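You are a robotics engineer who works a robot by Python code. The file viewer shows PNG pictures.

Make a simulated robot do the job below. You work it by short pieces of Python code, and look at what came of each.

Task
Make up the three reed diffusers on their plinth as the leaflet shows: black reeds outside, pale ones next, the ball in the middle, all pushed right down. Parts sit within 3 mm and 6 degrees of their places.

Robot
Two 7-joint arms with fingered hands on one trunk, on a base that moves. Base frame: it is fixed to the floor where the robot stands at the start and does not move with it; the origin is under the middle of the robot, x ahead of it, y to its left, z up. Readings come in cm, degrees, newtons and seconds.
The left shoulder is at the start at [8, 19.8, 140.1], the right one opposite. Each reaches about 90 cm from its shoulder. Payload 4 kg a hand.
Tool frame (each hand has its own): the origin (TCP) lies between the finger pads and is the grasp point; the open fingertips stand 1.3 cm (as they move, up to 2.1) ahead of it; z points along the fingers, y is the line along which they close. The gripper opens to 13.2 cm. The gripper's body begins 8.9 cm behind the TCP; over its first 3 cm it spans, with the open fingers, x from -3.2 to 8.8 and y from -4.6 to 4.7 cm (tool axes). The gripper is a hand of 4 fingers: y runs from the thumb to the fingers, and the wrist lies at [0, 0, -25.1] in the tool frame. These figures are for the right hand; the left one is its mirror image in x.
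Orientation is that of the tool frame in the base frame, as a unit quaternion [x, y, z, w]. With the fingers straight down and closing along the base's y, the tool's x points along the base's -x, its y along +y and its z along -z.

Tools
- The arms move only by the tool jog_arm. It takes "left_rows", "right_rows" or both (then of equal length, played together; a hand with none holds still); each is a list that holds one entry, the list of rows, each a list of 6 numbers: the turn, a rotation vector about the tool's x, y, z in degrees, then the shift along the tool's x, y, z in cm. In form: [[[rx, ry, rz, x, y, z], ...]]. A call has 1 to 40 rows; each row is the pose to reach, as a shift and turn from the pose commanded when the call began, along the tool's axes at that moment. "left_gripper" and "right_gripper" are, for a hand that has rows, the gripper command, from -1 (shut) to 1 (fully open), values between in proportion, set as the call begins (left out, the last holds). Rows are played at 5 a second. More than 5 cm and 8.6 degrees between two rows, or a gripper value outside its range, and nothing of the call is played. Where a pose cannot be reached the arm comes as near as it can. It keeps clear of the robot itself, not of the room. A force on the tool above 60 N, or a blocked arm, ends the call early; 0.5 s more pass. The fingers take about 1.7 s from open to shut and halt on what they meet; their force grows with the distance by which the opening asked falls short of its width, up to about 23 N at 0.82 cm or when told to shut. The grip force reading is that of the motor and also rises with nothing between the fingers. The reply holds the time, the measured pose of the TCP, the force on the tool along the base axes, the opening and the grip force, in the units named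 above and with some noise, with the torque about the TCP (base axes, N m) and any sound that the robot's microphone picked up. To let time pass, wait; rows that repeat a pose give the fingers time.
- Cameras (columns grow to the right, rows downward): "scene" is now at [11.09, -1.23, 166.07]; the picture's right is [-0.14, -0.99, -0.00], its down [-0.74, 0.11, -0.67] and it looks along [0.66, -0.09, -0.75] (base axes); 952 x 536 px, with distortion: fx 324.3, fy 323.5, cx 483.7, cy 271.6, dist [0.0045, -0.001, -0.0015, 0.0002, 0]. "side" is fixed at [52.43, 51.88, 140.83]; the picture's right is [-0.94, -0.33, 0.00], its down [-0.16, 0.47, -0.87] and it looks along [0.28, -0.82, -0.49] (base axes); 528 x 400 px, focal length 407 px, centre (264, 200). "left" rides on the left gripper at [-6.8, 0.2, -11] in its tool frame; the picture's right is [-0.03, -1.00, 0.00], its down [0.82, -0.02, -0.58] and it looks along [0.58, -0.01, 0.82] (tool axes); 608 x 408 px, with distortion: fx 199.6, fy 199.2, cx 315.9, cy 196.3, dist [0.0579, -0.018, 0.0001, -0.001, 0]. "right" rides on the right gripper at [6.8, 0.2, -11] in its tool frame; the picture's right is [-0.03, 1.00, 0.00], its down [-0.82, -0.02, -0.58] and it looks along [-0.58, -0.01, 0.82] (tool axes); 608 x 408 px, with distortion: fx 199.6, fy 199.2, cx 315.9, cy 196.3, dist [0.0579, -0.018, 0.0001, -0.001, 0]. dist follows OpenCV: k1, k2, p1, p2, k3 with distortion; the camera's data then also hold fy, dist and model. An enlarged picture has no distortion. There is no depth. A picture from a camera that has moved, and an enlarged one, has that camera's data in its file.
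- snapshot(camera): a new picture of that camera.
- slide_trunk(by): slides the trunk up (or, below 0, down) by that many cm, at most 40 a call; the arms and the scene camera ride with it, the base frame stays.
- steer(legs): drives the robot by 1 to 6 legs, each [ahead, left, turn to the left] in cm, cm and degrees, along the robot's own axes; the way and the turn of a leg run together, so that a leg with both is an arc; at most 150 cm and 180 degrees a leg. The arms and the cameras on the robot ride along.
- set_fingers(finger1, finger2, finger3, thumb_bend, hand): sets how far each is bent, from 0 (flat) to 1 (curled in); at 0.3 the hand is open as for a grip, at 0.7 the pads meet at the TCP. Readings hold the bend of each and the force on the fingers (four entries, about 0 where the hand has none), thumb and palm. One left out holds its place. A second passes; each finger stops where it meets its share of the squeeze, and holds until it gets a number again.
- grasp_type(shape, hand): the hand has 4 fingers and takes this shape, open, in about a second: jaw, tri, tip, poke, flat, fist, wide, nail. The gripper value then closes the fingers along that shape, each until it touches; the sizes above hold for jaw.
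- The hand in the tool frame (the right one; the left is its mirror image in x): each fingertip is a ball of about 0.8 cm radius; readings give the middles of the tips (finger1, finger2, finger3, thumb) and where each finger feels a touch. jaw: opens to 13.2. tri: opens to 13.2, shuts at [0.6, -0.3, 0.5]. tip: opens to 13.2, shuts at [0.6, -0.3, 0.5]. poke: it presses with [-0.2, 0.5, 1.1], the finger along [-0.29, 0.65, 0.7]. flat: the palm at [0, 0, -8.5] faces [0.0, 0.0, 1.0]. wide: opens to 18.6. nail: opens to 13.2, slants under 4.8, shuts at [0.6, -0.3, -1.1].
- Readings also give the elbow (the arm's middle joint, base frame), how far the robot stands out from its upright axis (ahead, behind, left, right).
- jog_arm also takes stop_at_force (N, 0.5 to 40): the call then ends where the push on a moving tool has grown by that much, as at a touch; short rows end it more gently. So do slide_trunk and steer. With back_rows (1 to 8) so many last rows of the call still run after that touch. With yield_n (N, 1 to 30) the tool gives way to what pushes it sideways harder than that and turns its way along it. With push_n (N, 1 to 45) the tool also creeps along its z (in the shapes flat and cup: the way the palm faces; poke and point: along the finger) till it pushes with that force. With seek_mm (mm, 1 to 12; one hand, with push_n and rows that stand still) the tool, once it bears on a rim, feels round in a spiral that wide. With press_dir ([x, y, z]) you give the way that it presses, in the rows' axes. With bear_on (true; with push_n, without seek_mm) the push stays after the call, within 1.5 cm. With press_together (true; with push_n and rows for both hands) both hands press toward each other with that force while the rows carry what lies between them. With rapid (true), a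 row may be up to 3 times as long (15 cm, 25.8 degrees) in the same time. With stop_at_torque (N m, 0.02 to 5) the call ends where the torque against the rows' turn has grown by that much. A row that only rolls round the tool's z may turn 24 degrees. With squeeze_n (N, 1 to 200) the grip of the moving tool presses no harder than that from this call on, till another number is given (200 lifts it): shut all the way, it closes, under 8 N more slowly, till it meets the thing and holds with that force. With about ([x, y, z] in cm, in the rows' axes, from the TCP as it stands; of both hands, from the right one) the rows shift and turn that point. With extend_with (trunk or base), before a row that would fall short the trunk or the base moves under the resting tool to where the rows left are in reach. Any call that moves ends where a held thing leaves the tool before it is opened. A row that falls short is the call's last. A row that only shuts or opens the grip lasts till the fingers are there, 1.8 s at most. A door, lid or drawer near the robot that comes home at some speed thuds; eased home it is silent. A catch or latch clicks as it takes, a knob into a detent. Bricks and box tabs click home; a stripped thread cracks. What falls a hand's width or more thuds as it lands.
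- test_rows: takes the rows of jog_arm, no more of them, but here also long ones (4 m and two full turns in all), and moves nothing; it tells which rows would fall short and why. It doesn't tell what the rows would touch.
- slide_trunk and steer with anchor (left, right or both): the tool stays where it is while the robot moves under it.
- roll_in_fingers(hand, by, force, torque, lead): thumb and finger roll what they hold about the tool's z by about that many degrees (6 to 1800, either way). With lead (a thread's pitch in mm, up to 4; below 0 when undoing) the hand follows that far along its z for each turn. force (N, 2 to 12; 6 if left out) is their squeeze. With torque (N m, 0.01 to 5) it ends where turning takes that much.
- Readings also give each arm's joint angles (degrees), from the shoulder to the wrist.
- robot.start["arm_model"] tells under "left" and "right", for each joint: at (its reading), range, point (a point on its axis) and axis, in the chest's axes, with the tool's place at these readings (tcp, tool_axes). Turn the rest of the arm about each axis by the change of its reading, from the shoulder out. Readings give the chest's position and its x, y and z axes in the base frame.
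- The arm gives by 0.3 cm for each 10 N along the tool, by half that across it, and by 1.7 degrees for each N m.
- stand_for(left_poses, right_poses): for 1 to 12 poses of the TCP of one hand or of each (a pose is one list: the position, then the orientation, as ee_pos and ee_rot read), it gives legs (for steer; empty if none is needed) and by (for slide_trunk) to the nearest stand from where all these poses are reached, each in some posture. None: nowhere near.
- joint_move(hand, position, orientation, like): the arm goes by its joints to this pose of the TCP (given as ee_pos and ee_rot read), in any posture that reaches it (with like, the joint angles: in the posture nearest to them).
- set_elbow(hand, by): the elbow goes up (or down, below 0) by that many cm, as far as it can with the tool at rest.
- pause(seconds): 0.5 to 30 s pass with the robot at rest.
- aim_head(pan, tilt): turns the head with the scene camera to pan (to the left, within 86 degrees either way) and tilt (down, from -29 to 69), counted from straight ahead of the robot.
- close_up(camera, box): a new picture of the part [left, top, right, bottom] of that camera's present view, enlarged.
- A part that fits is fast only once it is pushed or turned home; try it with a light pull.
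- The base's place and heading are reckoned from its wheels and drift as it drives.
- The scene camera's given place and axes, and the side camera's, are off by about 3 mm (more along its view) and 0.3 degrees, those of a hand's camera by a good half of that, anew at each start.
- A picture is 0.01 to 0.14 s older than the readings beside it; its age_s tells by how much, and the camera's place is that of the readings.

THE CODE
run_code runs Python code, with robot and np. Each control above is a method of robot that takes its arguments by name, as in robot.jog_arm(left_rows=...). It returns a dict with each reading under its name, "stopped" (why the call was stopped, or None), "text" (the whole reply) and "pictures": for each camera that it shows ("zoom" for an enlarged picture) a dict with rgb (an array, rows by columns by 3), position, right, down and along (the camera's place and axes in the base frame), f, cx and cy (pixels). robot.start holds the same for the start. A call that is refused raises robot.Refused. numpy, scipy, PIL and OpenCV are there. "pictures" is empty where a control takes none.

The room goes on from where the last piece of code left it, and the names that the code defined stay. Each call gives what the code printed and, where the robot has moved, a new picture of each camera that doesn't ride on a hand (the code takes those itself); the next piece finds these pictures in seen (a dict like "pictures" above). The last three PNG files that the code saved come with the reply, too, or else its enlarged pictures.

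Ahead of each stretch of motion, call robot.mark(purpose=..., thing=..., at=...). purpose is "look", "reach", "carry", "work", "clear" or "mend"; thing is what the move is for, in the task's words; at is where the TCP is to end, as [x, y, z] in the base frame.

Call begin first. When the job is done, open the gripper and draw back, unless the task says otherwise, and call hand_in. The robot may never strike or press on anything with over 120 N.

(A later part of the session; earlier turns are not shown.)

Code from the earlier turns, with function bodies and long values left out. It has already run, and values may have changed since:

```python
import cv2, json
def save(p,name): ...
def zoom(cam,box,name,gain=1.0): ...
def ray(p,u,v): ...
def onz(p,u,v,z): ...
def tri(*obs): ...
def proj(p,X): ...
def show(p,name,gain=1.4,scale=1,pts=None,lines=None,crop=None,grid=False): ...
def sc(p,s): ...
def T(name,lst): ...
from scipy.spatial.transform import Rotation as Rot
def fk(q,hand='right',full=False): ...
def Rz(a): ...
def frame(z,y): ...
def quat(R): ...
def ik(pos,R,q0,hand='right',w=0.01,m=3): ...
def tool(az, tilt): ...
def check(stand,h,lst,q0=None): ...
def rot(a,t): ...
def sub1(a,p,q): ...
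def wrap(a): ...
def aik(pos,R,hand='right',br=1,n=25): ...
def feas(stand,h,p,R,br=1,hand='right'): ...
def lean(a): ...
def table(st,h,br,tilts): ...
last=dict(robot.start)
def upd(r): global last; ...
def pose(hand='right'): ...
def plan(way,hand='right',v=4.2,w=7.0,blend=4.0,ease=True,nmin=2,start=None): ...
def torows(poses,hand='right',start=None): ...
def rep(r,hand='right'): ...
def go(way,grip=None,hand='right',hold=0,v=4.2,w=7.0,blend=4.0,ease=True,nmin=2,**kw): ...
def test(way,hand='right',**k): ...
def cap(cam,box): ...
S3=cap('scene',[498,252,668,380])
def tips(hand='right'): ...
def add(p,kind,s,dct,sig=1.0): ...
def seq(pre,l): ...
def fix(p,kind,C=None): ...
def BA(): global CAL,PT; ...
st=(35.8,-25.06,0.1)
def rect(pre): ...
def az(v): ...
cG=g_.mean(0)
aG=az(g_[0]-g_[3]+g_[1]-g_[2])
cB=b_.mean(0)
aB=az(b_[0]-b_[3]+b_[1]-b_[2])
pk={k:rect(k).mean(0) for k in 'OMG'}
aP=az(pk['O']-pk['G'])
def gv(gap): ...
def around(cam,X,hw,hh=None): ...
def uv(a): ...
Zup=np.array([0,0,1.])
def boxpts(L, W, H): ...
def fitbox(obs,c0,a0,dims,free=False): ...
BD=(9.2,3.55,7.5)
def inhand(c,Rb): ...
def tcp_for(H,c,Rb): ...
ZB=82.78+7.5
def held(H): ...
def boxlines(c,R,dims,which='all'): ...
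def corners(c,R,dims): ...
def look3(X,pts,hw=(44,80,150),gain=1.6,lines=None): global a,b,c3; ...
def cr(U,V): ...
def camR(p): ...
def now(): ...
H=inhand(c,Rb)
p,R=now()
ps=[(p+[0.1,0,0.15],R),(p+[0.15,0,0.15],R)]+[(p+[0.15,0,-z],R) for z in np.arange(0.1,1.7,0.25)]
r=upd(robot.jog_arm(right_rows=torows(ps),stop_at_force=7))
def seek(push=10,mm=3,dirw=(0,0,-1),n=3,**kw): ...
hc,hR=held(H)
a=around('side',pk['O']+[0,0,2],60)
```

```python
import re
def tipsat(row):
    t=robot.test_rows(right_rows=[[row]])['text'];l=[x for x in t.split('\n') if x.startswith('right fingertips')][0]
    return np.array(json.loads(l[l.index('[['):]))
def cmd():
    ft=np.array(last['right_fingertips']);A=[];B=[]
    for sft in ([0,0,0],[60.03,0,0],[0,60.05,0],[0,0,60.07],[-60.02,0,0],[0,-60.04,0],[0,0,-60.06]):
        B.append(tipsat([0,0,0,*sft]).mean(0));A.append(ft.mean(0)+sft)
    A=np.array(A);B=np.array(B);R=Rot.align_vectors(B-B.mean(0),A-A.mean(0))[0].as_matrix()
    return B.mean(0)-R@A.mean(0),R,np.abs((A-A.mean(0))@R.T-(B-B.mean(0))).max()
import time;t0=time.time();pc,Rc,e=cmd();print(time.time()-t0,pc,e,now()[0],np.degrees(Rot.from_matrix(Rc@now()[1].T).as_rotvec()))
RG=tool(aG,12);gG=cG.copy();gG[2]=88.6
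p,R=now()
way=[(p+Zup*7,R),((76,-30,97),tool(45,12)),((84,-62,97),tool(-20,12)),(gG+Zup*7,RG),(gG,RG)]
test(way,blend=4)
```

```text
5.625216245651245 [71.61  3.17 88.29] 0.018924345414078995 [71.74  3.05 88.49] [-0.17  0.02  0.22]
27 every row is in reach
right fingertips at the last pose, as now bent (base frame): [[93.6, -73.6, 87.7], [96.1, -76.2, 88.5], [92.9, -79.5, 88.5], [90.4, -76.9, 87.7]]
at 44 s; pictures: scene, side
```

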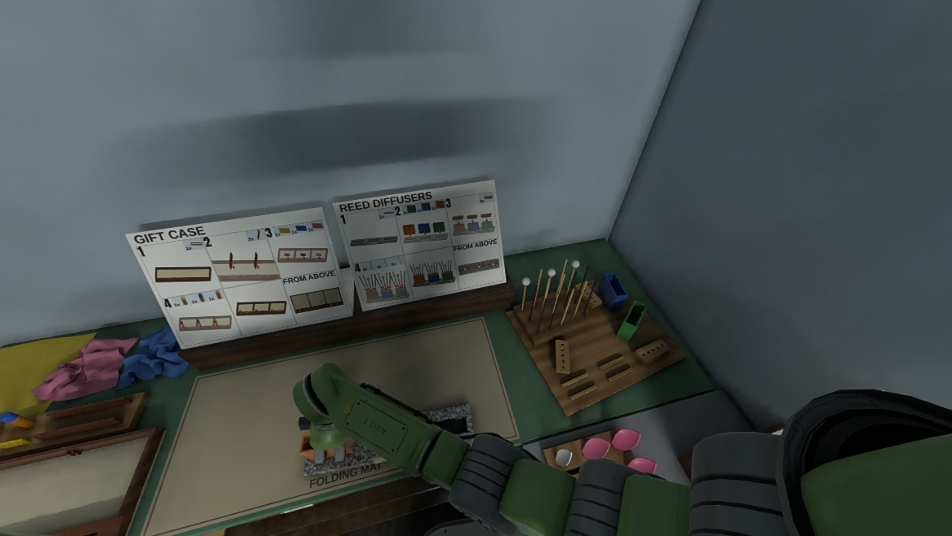

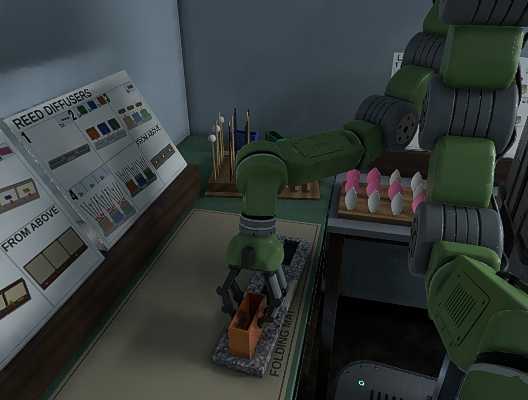

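```python
CMD=(pc,Rc)
def sync():
    global CMD
    pc,Rc,e=cmd();CMD=(pc,Rc);return CMD
def run(ps,grip=None,**kw):
    global CMD
    assert len(ps)<=40,len(ps)
    a={'right_rows':torows(ps,start=CMD)}
    if grip is not None: a['right_gripper']=float(grip)
    r=upd(robot.jog_arm(**a,**kw));rep(r)
    if r['stopped'] or 'push_n' in kw or 'yield_n' in kw or 'short' in r['text']: sync()
    else: CMD=ps[-1]
    p,R=now();print('   now',p,'err',p-CMD[0],np.degrees(Rot.from_matrix(R@CMD[1].T).as_rotvec()))
    return r
def go(way,grip=None,pre=0,hold=0,v=4.2,w=7.0,blend=4.0,ease=True,nmin=2,**kw):
    ps=[CMD]*pre+plan(way,'right',v,w,blend,ease,nmin,start=CMD);ps+=[ps[-1]]*hold
    return run(ps,grip,**kw)
def test(way,**k):
    ps=plan(way,start=CMD,**k);t=robot.test_rows(right_rows=torows(ps,start=CMD))['text'];print(len(ps),t.split('\n')[0]);return 'every row is in reach' in t
def shut(n=16): return run([CMD],grip=-1,squeeze_n=n)
robot.mark(purpose='clear',thing='orange bottle',at=[71.7,3,93])
run([CMD]*2,grip=gv(5.4))
robot.mark(purpose='reach',thing='green bottle',at=[93,-76.7,88.6])
go(way)
b=around('right',pose()[0],190);show(b,'b.png',1.5,2,pts=rect('g'))
S5=cap('scene',[300,390,484,486]); show(fix(S5,'scene'),'a.png',1.6,2,pts=np.vstack([rect(k) for k in 'OMGp']))
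D5=cap('side',[200,228,330,384]); show(fix(D5,'side'),'c.png',1.6,3,pts=np.vstack([rect(k) for k in 'OMGp']))
```

```text
t 47.2 stopped None pos [71.64  2.79 88.54] z [-0.02  0.26 -0.97] y [-1.   -0.04  0.01] F [-0.8, -0.2, -1.1] T [0.01, -0.02, -0.01] gap 5.39 grip 0.0 q [-56.5, 19.1, 21.9, 53.2, 159.0, 98.7, 23.6] ff [0.1, 0.0, 0.1, 0.0, 0.0, 0.1] chest 140.46
   ["right joints allow a turn about the tool's z of: [150.0, -200.0]"]
   now [71.64  3.01 88.44] err [ 0.03 -0.16  0.15] [ 0.03  0.08 -0.08]
t 53.6 stopped None pos [ 92.98 -76.55  88.63] z [ 0.15 -0.14 -0.98] y [0.7  0.72 0.  ] F [0.2, 0.4, -0.2] T [0.03, 0.02, 0.01] gap 5.39 grip 0.0 q [31.8, 29.0, 12.5, 50.9, 148.0, 97.0, 73.0] ff [0.0, 0.0, 0.0, 0.1, 0.0, 0.0] chest 140.53
   ["right joints allow a turn about the tool's z of: [100.0, -250.0]"]
   now [ 92.93 -76.59  88.52] err [-0.04  0.11 -0.08] [0.07 0.16 0.21]
at 54 s; pictures: scene, side, b.png, a.png, c.png
```

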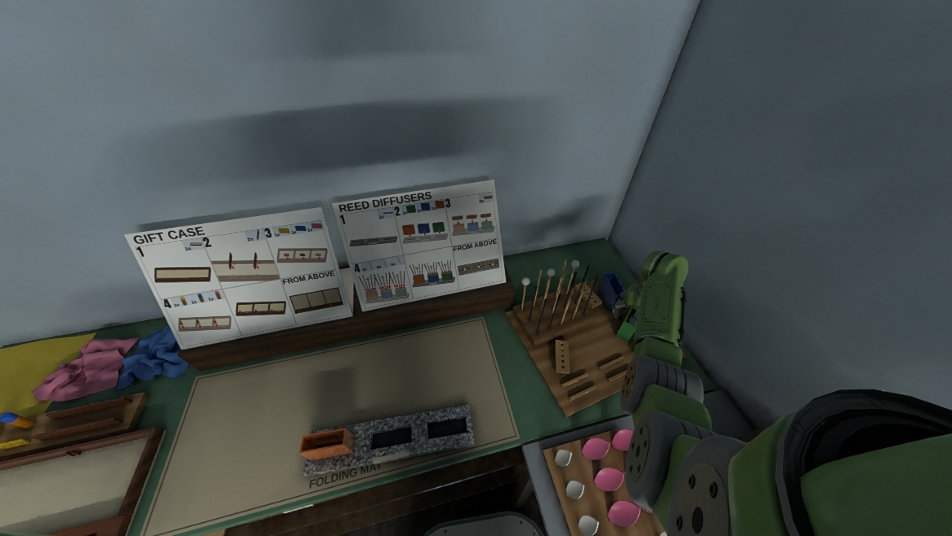

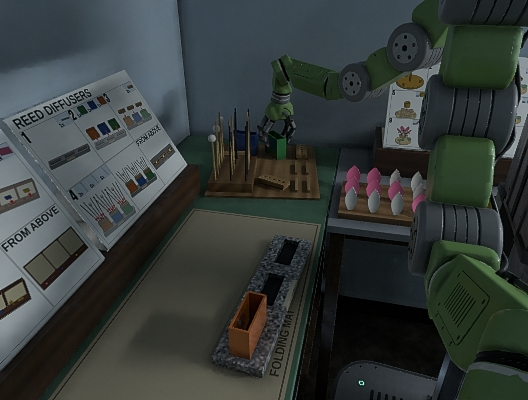

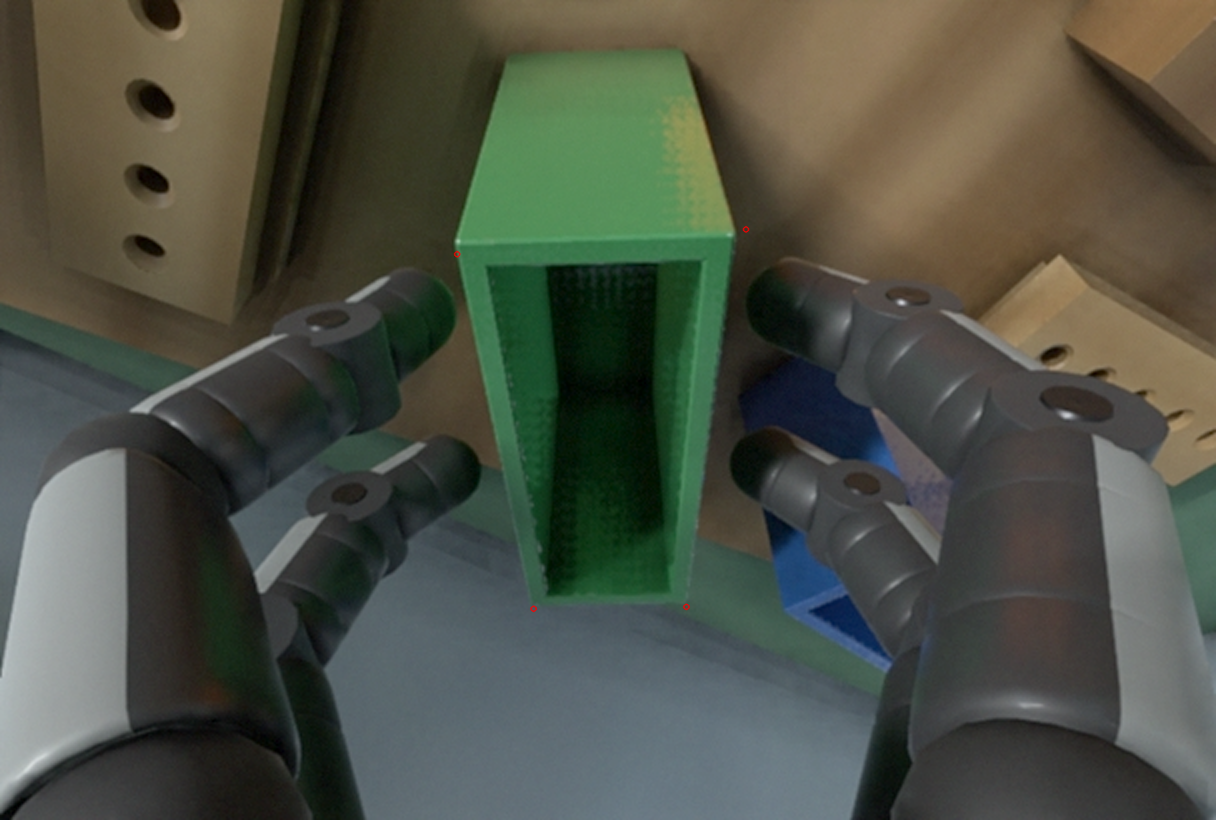

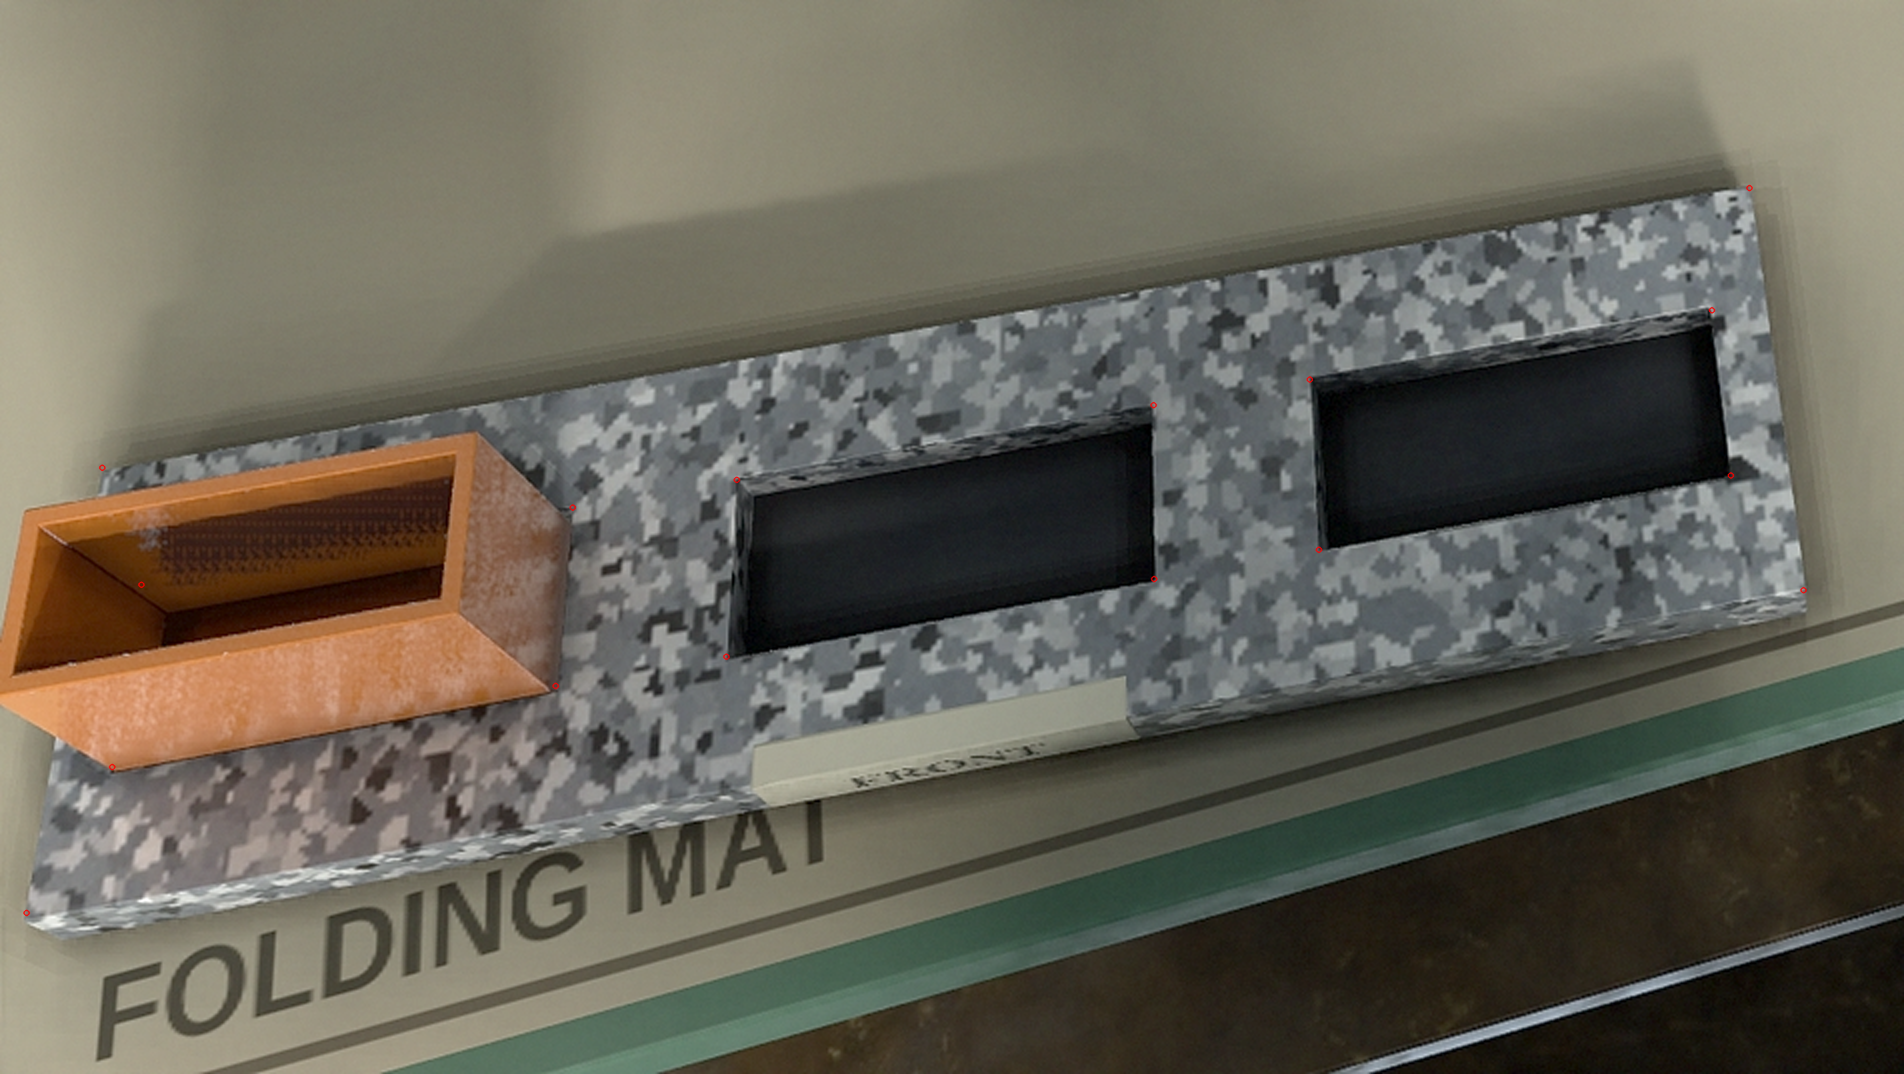

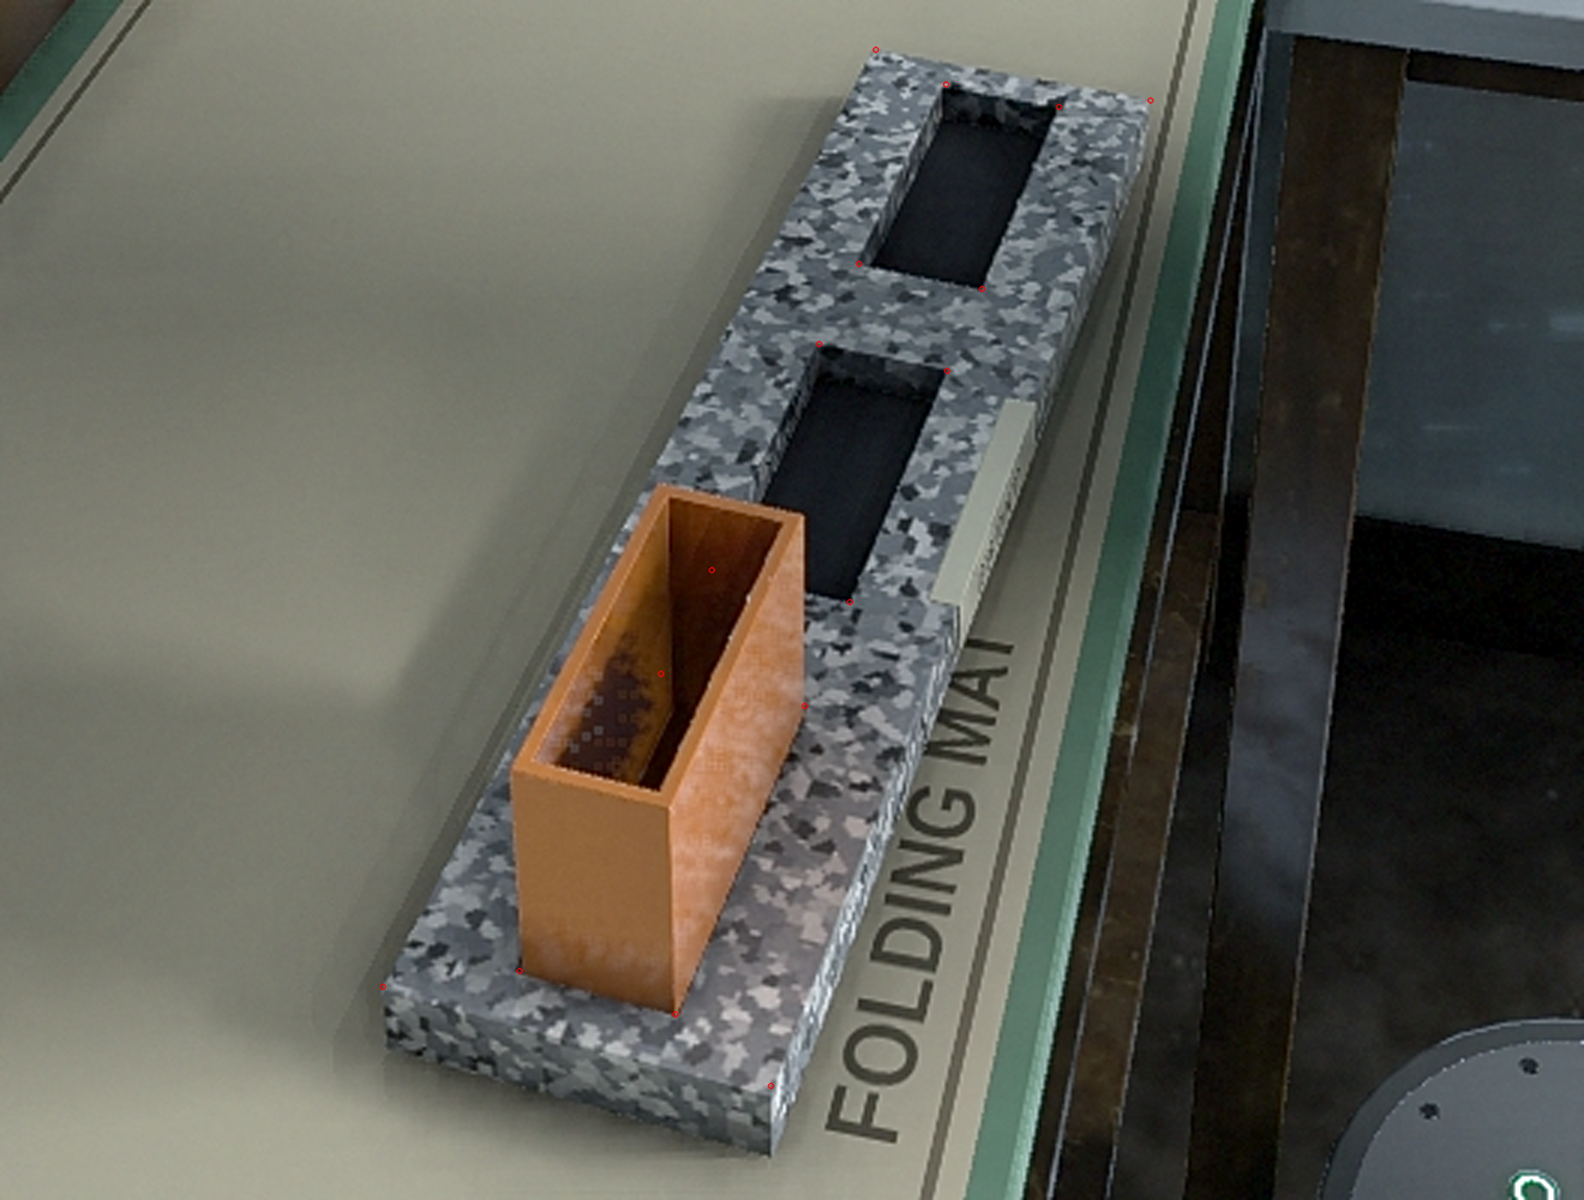

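```python
c,Rb=fitbox([(b,2,{'nrt':(457,243),'nlt':(735,235),'flt':(686,604),'frt':(537,605),'nrb':(506,55),'nlb':(685,50)})],cG,aG,BD)
shut(16)
p,R=now()
# the grip centres the bottle across; along its length it stays
ax=np.array([*R[:2,0],0]);ax/=-np.linalg.norm(ax)
c=p+ax*((c-p)@ax);c[2]=90.33
H=inhand(c,Rz(az(ax)));print(H[0],az(ax),last['right_fingertips'])
pt,Rt=tcp_for(H,np.array([*pk['G'][:2],ZB]),Rz(aP));print(pt,Rt[:,2])
way=[(CMD[0]+Zup*6,CMD[1]),((82,-62,95),tool(-5,12)),((74,-36,95),tool(70,12)),(pt+Zup*6,Rt),(pt+Zup*2,Rt)]
if test(way,blend=3):
    robot.mark(purpose='carry',thing='green bottle into the right pocket of the plinth',at=[round(float(x),1) for x in pt])
    go(way,blend=3)
    hc,hR=held(H);print(hc,az(hR[:,0]),hR[:,2])
    look3(pk['G']+[0,0,2],np.vstack([corners(hc,hR,BD),rect('G')]),hw=(50,80,120))
```

```text
fit [ 92.97 -76.7   90.2   -0.14   0.1    0.48] rms 0.89
t 55.1 stopped None pos [ 92.81 -76.67  88.6 ] z [ 0.15 -0.14 -0.98] y [0.7  0.72 0.  ] F [-0.4, 0.5, -0.5] T [0.03, -0.01, 0.02] gap 3.21 grip 16.4 q [31.8, 29.0, 12.5, 50.9, 148.0, 97.0, 73.0] ff [13.4, 12.7, 12.6, 0.0, 13.8, 0.0] chest 140.52
   ["right joints allow a turn about the tool's z of: [100.0, -250.0]"]
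   now [ 92.96 -76.6   88.54] err [ 0.    0.11 -0.06] [0.03 0.16 0.2 ]
[-0.44 -0.   -1.74] -44.15907814398302 [[1.81, 2.3, 0.47], [-1.71, 2.39, 0.55], [-1.81, -2.33, 0.52], [1.91, -2.26, 0.54]]
[ 72.31 -21.5   88.49] [-0.    0.21 -0.98]
25 every row is in reach
t 61.1 stopped None pos [ 72.23 -21.35  90.41] z [-0.01  0.21 -0.98] y [-1.   -0.02  0.  ] F [-0.7, -1.0, -1.8] T [0.0, 0.01, -0.01] gap 3.21 grip 15.4 q [-33.7, -19.6, 38.4, 87.0, 147.5, 123.1, -7.8] ff [14.0, 13.2, 13.3, 0.0, 13.8, 0.0] chest 140.74
   ["right joints allow a turn about the tool's z of: [180.0, -170.0]"]
   now [ 72.21 -21.37  90.24] err [-0.1   0.13 -0.24] [ 0.04  0.17 -0.11]
[ 72.22 -21.3   92.04] 91.0888991612168 [ 0. -0.  1.]
at 61 s; pictures: scene, side, a.png, c.png, b.png
```

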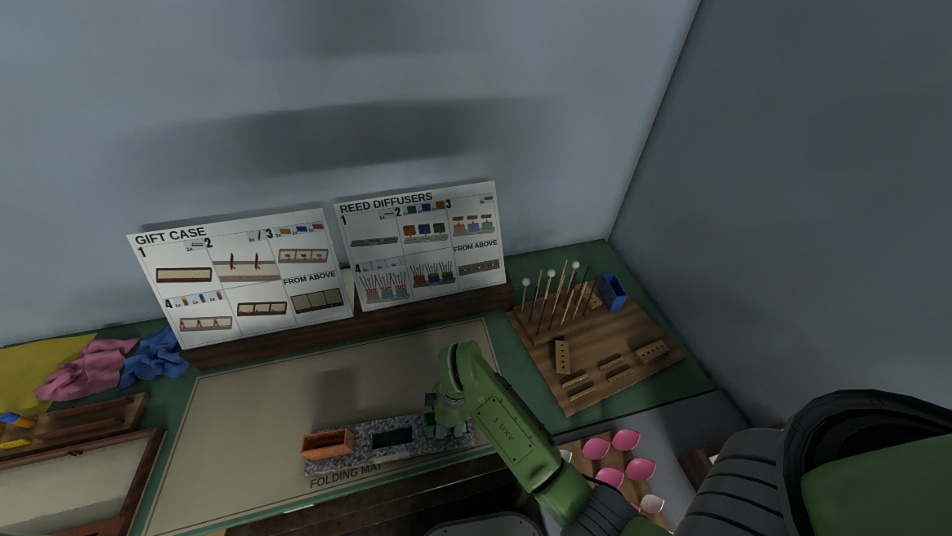

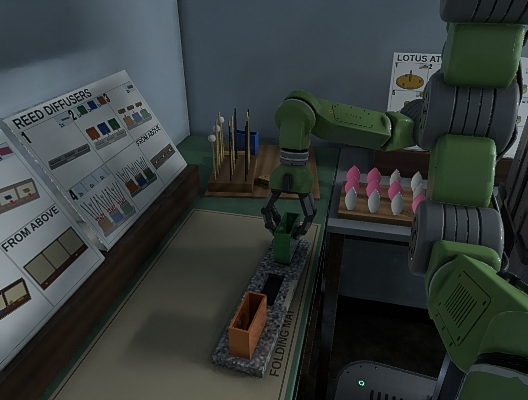

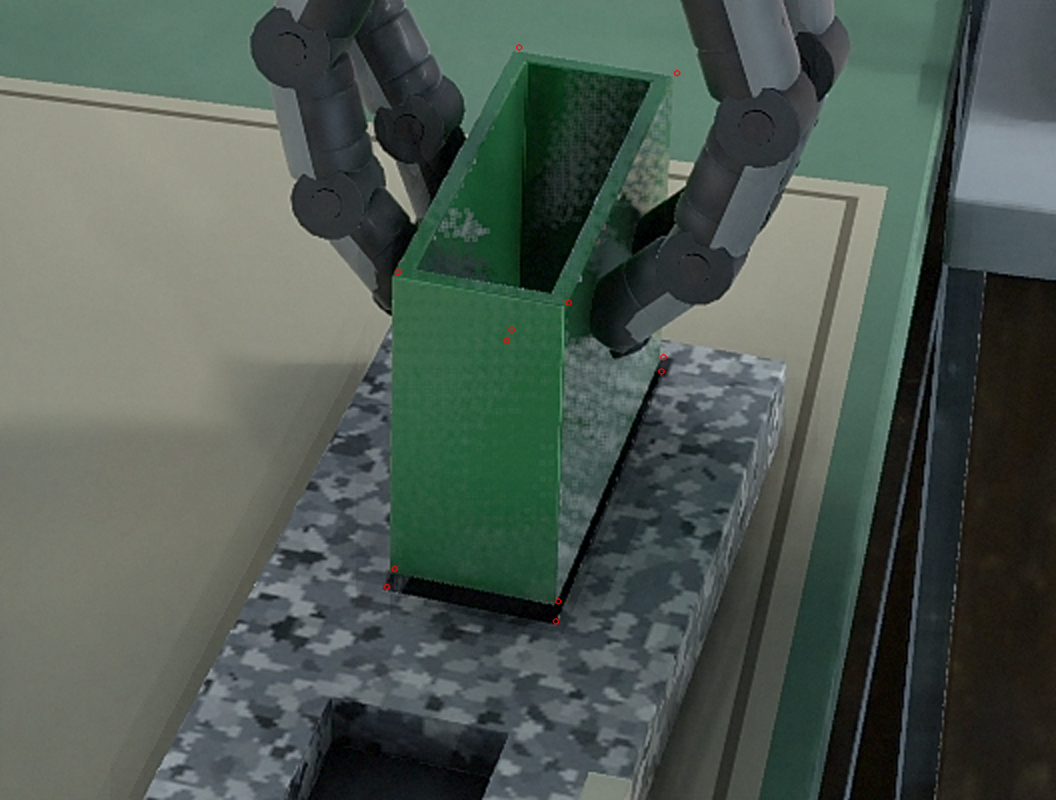

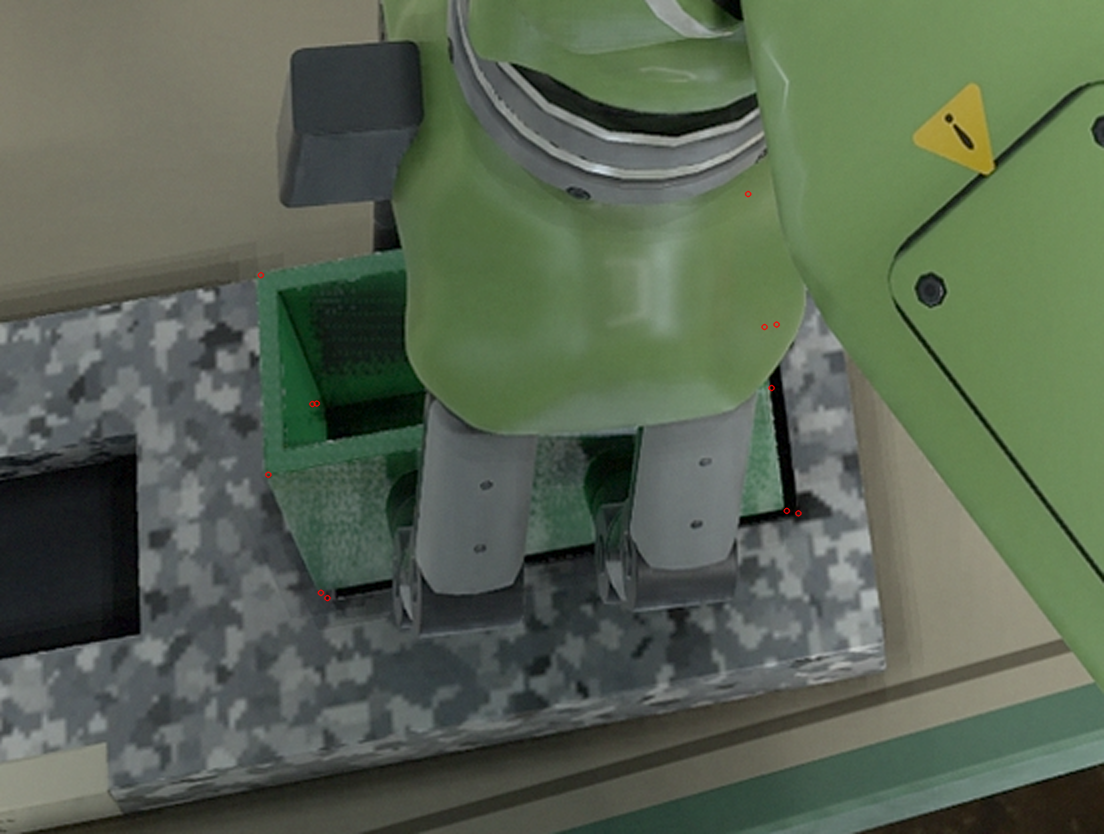

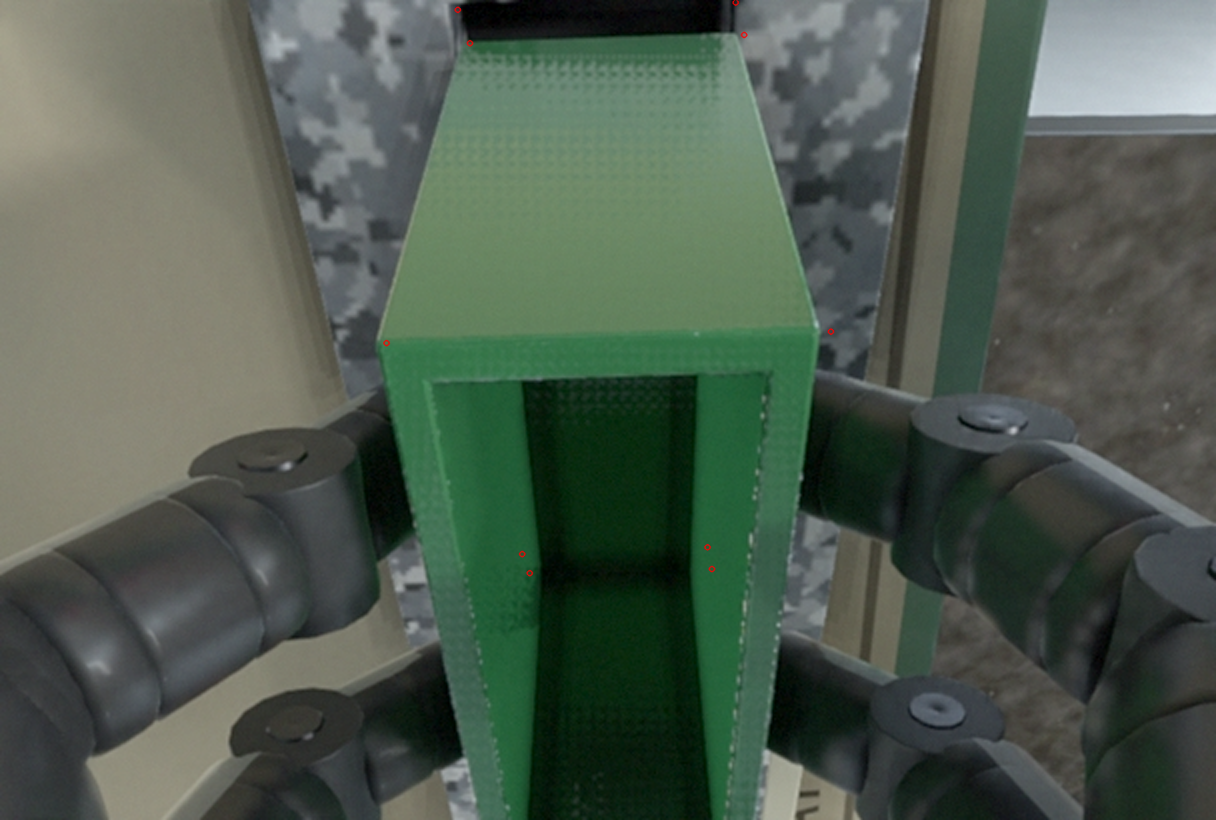

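```python
def lower(dxy,depth,step=0.35,F=6,dR=np.eye(3),first=0.25):
    p,R=CMD;p=p+[dxy[0],dxy[1],0];R=dR@R
    ps=[(p-Zup*first*0.4,R),(p-Zup*first,R)]+[(p-Zup*z,R) for z in np.arange(first+step,depth+step*.99,step)]
    return run(ps,stop_at_force=F)
lower((0.0,-0.14),2.3)
hc,hR=held(H);print(hc-7.5*hR[:,2],az(hR[:,0]))
a=around('side',pk['G']+[0,0,2],50);show(a,'a.png',1.6,2,pts=np.vstack([corners(np.array([*pk['G'][:2],ZB]),Rz(aP),BD)[::2],rect('G')]))
```

```text
t 63.4 stopped stopped in row 8 (right hand): the force on the tool changed by as much as was asked; the commanded pose now lies on the row's line, as far along as the tool got pos [ 72.33 -21.56  88.71] z [-0.01  0.2  -0.98] y [-1.   -0.02  0.  ] F [0.2, 0.1, -0.9] T [-0.04, 0.04, -0.02] gap 3.13 grip 15.9 q [-33.3, -18.8, 35.9, 85.9, 149.8, 119.1, -6.4] ff [15.1, 14.6, 14.5, 0.1, 14.7, 0.0] chest 140.73
   ["right joints allow a turn about the tool's z of: [180.0, -170.0]", "stopped in row 8 (right hand): the force on the tool changed by as much as was asked; the commanded pose now lies on the row's line, as far along as the tool got"]
   now [ 72.39 -21.75  88.62] err [ 0.08 -0.12  0.03] [ 0.04  0.18 -0.21]
[ 72.37 -21.67  82.92] 91.0056122678471
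at 63 s; pictures: scene, side, a.png
```

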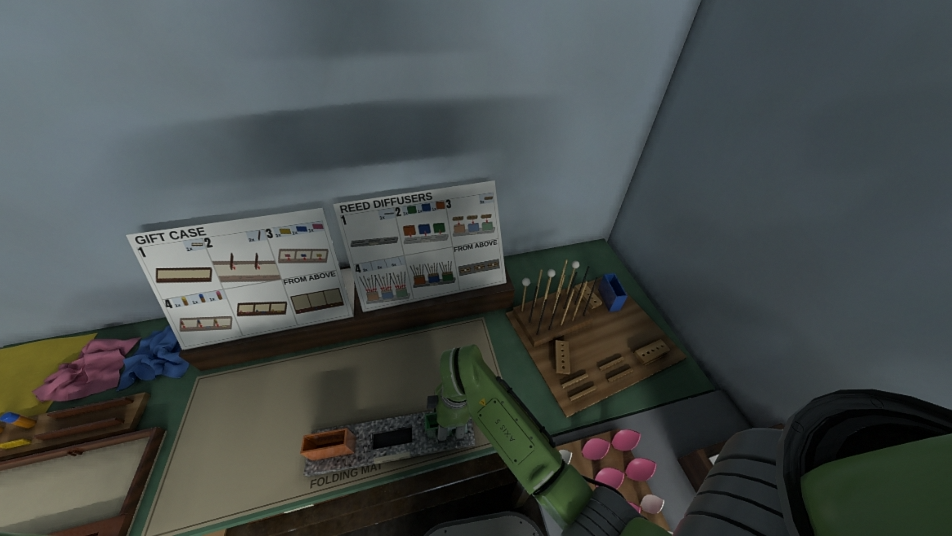

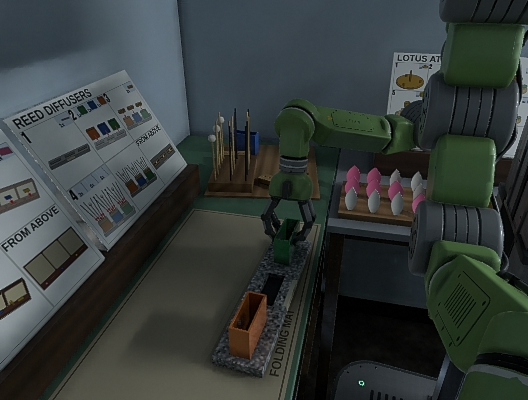

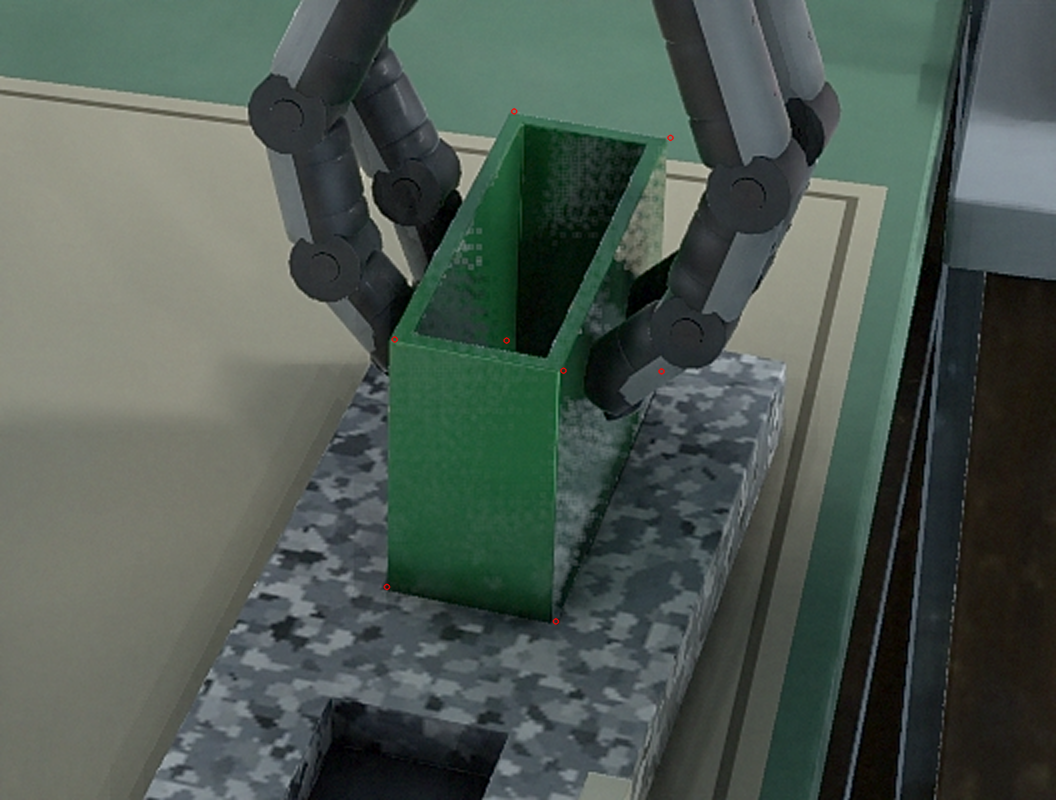

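```python
s3=sc(fix(S3,'scene'),2);kc=onz(*s3(1042,545),85.85);print('block corner',kc)
cC=PT['C2'].copy();aC=az(PT['C3']-PT['C0']);print(aC,'across',(kc-cC)@uv(aC+90),'along',(kc-cC)@uv(aC),[ ((PT[k]-cC)@uv(aC+90)).round(2) for k in ('t4','t9','t14')])
def elb(h,p,R):
    mg,q=feas(st,h,p,R)
    if q is None: return (-99,)
    return round(mg),np.round(fk(q,full=True)[2][3]+[36.2,-25.26,h]).tolist()
for h in (128,124,120,116):
    print(h,'blue',[[round(min(feas(st,h,(cB[0]+g,cB[1],z),tool(aB,t))[0] for z in (88.6,94))) for t in (15,20,25)] for g in (0,-1.2)])
    print('   lidC',[[round(min(feas(st,h,(cC+g*uv(aC)-3.0*uv(aC+90))*[1,1,0]+[0,0,z],tool(aC,t))[0] for z in (84.7,90))) for t in (10,12,15)] for g in (0,-1.2,-2.2)])
    print('   transit',[elb(h,p,tool(a_,20)) for p,a_ in [((92,-72,94),0),((82,-60,95),10),((80,-40,95),50),((80,-22,95),80),((72,-8.4,97),91),((72,-8.4,88.6),91)]])
```

```text
block corner [ 96.01 -66.52  85.85]
18.208847526364373 across 5.182729236534882 along -8.542932443051393 [np.float64(6.48), np.float64(6.81), np.float64(7.36)]
128 blue [[6, 4, 1], [9, 6, 2]]
   lidC [[-99, -99, -99], [-99, -99, -99], [-99, -99, -99]]
   transit [(25, [61.0, -57.0, 103.0]), (24, [50.0, -48.0, 104.0]), (21, [47.0, -45.0, 105.0]), (21, [53.0, -41.0, 105.0]), (23, [53.0, -36.0, 107.0]), (23, [53.0, -36.0, 98.0])]
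124 blue [[11, 8, 5], [13, 10, 6]]
   lidC [[-99, -99, -99], [-99, -99, 2], [-99, 4, 4]]
   transit [(24, [61.0, -57.0, 103.0]), (19, [51.0, -49.0, 103.0]), (13, [48.0, -45.0, 103.0]), (16, [54.0, -41.0, 104.0]), (19, [53.0, -36.0, 106.0]), (22, [53.0, -36.0, 98.0])]
120 blue [[15, 12, 8], [17, 14, 10]]
   lidC [[-99, -99, 4], [-99, 7, 7], [10, 10, 9]]
   transit [(24, [61.0, -57.0, 103.0]), (10, [51.0, -49.0, 102.0]), (-4, [50.0, -45.0, 101.0]), (10, [54.0, -41.0, 103.0]), (11, [54.0, -35.0, 104.0]), (22, [53.0, -36.0, 99.0])]
116 blue [[19, 16, 12], [22, 18, 14]]
   lidC [[-99, 7, 9], [12, 12, 11], [15, 15, 13]]
   transit [(25, [61.0, -57.0, 103.0]), (-99,), (-99,), (-99,), (1, [55.0, -34.0, 102.0]), (20, [53.0, -36.0, 97.0])]
at 63 s; pictures: none, as the robot has not moved
```

```python
RB=tool(aB,18);gB=cB-0.7*uv(aB);gB[2]=88.6
p,R=CMD
way=[(p+Zup*7,R),((80,-52,106),tool(35,16)),((93,-74,110),RB)]
assert test(way)
robot.mark(purpose='clear',thing='green bottle',at=[72.3,-21.6,93])
run([CMD]*2,grip=gv(5.4))
robot.mark(purpose='reach',thing='blue bottle',at=[round(float(x),1) for x in gB])
go(way)
r=upd(robot.slide_trunk(by=-14.5));rep(r);sync();print(CMD[0])
way=[(gB+Zup*6,RB),(gB,RB)]
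if test(way,blend=2.5,v=3): 
    go(way,blend=2.5,v=3)
    b=around('right',pose()[0],190);show(b,'b.png',1.5,2,pts=rect('b'))
```

```text
18 every row is in reach
t 65.0 stopped None pos [ 72.22 -21.79  88.56] z [-0.    0.21 -0.98] y [-1.   -0.02  0.  ] F [-0.8, 0.1, -0.4] T [0.03, -0.02, 0.01] gap 5.31 grip 0.1 q [-33.2, -18.9, 35.8, 86.1, 149.9, 119.0, -6.5] ff [0.0, 0.0, 0.0, 0.0, 0.1, 0.0] chest 140.74
   ["right joints allow a turn about the tool's z of: [180.0, -170.0]"]
   now [ 72.25 -21.72  88.57] err [-0.06 -0.08 -0.02] [ 0.13  0.1  -0.21]
t 69.8 stopped None pos [ 93.05 -74.19 110.05] z [ 0.31  0.   -0.95] y [-0.  1. -0.] F [0.8, -0.1, 0.1] T [0.02, -0.04, -0.05] gap 5.35 grip 0.0 q [35.2, 21.0, 39.5, 62.8, 138.2, 138.3, 6.6] ff [0.0, 0.1, 0.0, 0.0, 0.0, 0.1] chest 141.06
   ["right joints allow a turn about the tool's z of: [170.0, -190.0]"]
   now [ 93.05 -73.77 109.94] err [ 0.05  0.23 -0.06] [ 0.01 -0.01  0.11]
t 72.1 stopped None pos [ 92.89 -74.13  95.54] z [ 0.31  0.   -0.95] y [-0.  1. -0.] F [0.8, 0.1, 0.2] T [-0.01, -0.01, 0.02] gap 5.35 grip 0.1 q [35.2, 21.1, 38.9, 63.3, 138.2, 138.3, 6.6] ff [0.0, 0.0, 0.1, 0.0, 0.0, 0.0] chest 126.73
[ 92.91 -74.08  95.41]
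8 every row is in reach
t 74.2 stopped None pos [103.37 -75.66  88.63] z [ 0.31  0.   -0.95] y [-0.  1. -0.] F [-0.3, -0.9, -0.5] T [0.0, 0.0, -0.01] gap 5.35 grip 0.1 q [30.6, 48.4, 11.0, 42.1, 156.7, 103.7, 27.3] ff [0.1, 0.0, 0.1, 0.1, 0.1, 0.0] chest 126.76
   ["right joints allow a turn about the tool's z of: [140.0, -200.0]"]
   now [103.35 -75.42  88.54] err [-0.    0.04 -0.06] [-0.01 -0.04  0.06]
at 74 s; pictures: scene, side, b.png
```

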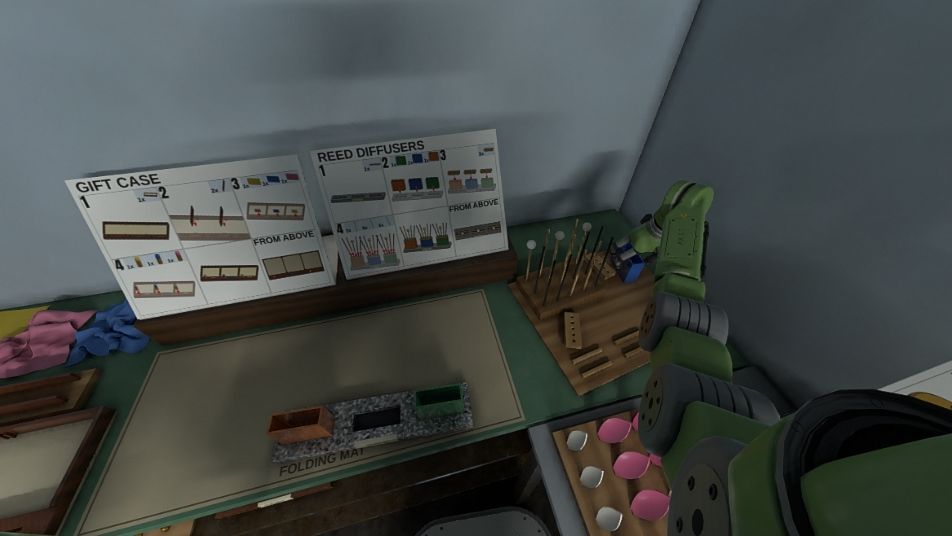

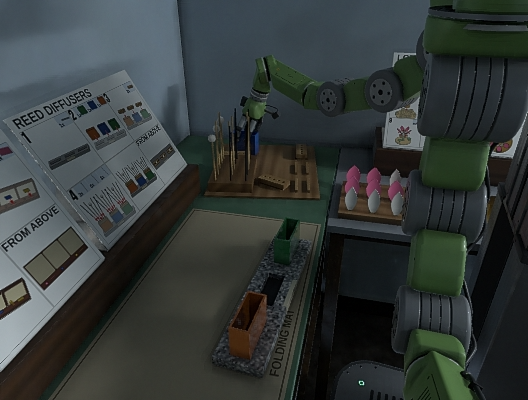

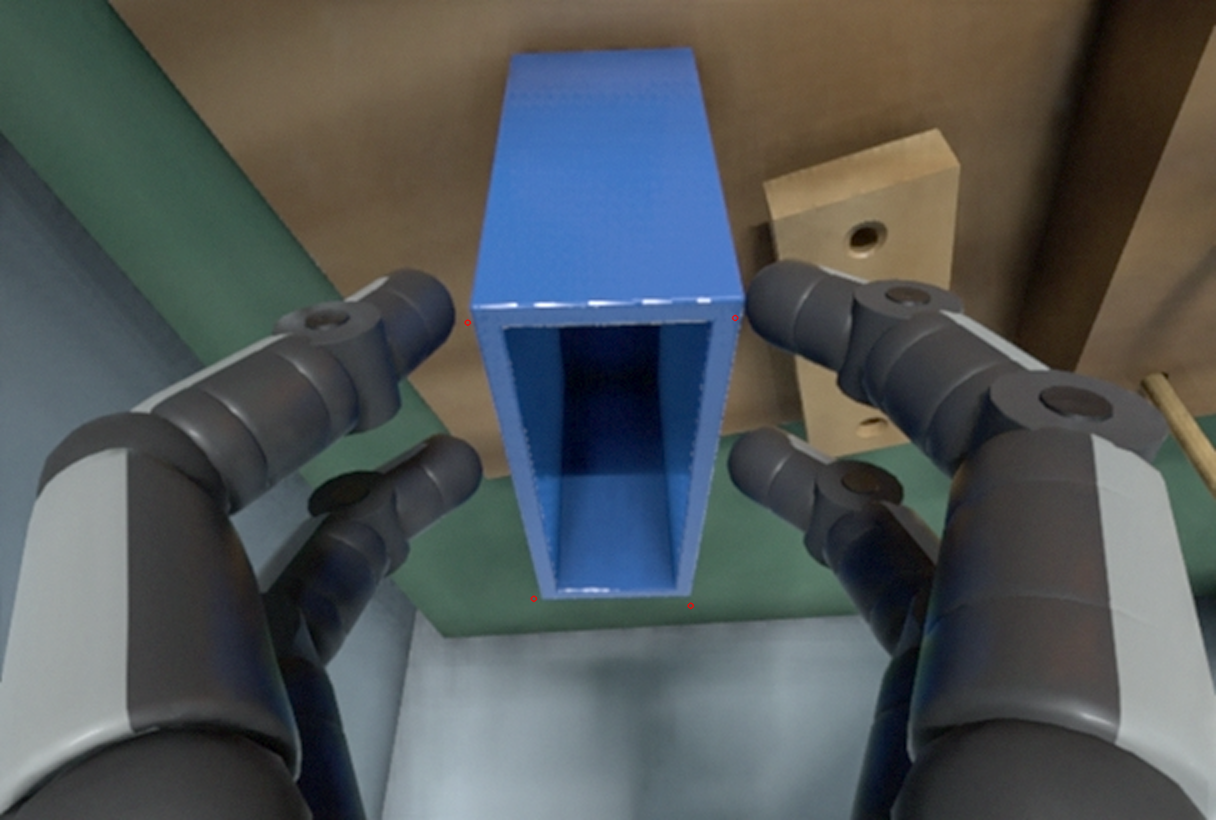

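```python
bBlue=b
c,Rb=fitbox([(b,2,{'nrt':(471,305),'nlt':(745,298),'flt':(691,598),'frt':(541,600),'nrb':(511,55),'nlb':(692,47)})],cB,aB,BD)
shut(16)
p,R=now()
ax=np.array([*R[:2,0],0]);ax/=-np.linalg.norm(ax)
c=p+ax*((c-p)@ax);c[2]=90.33
H=inhand(c,Rz(az(ax)));print(H[0],az(ax),last['right_fingertips'])
pt,Rt=tcp_for(H,np.array([*pk['M'][:2],ZB]),Rz(aP));print(pt,Rt[:,2])
way=[(CMD[0]+[-0.5,-0.3,6],CMD[1]),((90,-72,95),tool(0,18)),((82,-57,95),tool(20,18)),((78,-33,98.5),tool(70,18)),(pt+Zup*10.5,Rt),(pt+Zup*2,Rt)]
if test(way,blend=3):
    robot.mark(purpose='carry',thing='blue bottle into the middle pocket of the plinth',at=[round(float(x),1) for x in pt])
    go(way,blend=3)
    hc,hR=held(H);print(hc,az(hR[:,0]),hR[:,2])
    look3(pk['M']+[0,0,2],np.vstack([corners(hc,hR,BD),rect('M')]),hw=(50,80,130))
```

```text
fit [103.85 -75.34  90.29  -0.18  -0.19   0.22] rms 0.47
t 76.5 stopped None pos [103.44 -75.61  88.62] z [ 0.31  0.   -0.95] y [-0.  1. -0.] F [-0.2, 0.2, -0.4] T [-0.02, 0.02, 0.04] gap 3.14 grip 15.8 q [30.6, 47.9, 11.3, 42.5, 156.5, 104.0, 27.1] ff [15.3, 14.2, 13.8, 0.0, 15.6, 0.0] chest 126.76
   ["right joints allow a turn about the tool's z of: [140.0, -200.0]"]
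   now [103.49 -75.54  88.5 ] err [ 0.14 -0.08 -0.1 ] [-0.04 -0.09  0.13]
[-0.92 -0.   -1.63] 0.2004509813638995 [[1.76, 2.23, 0.53], [-1.8, 2.29, 0.49], [-1.8, -2.39, 0.56], [1.93, -2.18, 0.5]]
[72.07 -8.76 88.45] [-0.01  0.31 -0.95]
26 every row is in reach
t 82.8 stopped None pos [72.16 -8.64 90.51] z [-0.01  0.31 -0.95] y [-1.   -0.02  0.  ] F [0.0, 0.2, -2.7] T [-0.04, 0.04, 0.01] gap 3.14 grip 15.6 q [-45.9, -11.8, 61.7, 70.2, 142.4, 135.9, -1.1] ff [14.9, 13.8, 13.6, 0.0, 15.1, 0.1] chest 126.79
   ["right joints allow a turn about the tool's z of: [190.0, -180.0]"]
   now [72.05 -8.7  90.47] err [-0.02  0.06  0.02] [-0.11  0.02  0.13]
[72.04 -8.33 92.3 ] 91.33099743509308 [0. 0. 1.]
at 83 s; pictures: scene, side, a.png, c.png, b.png
```

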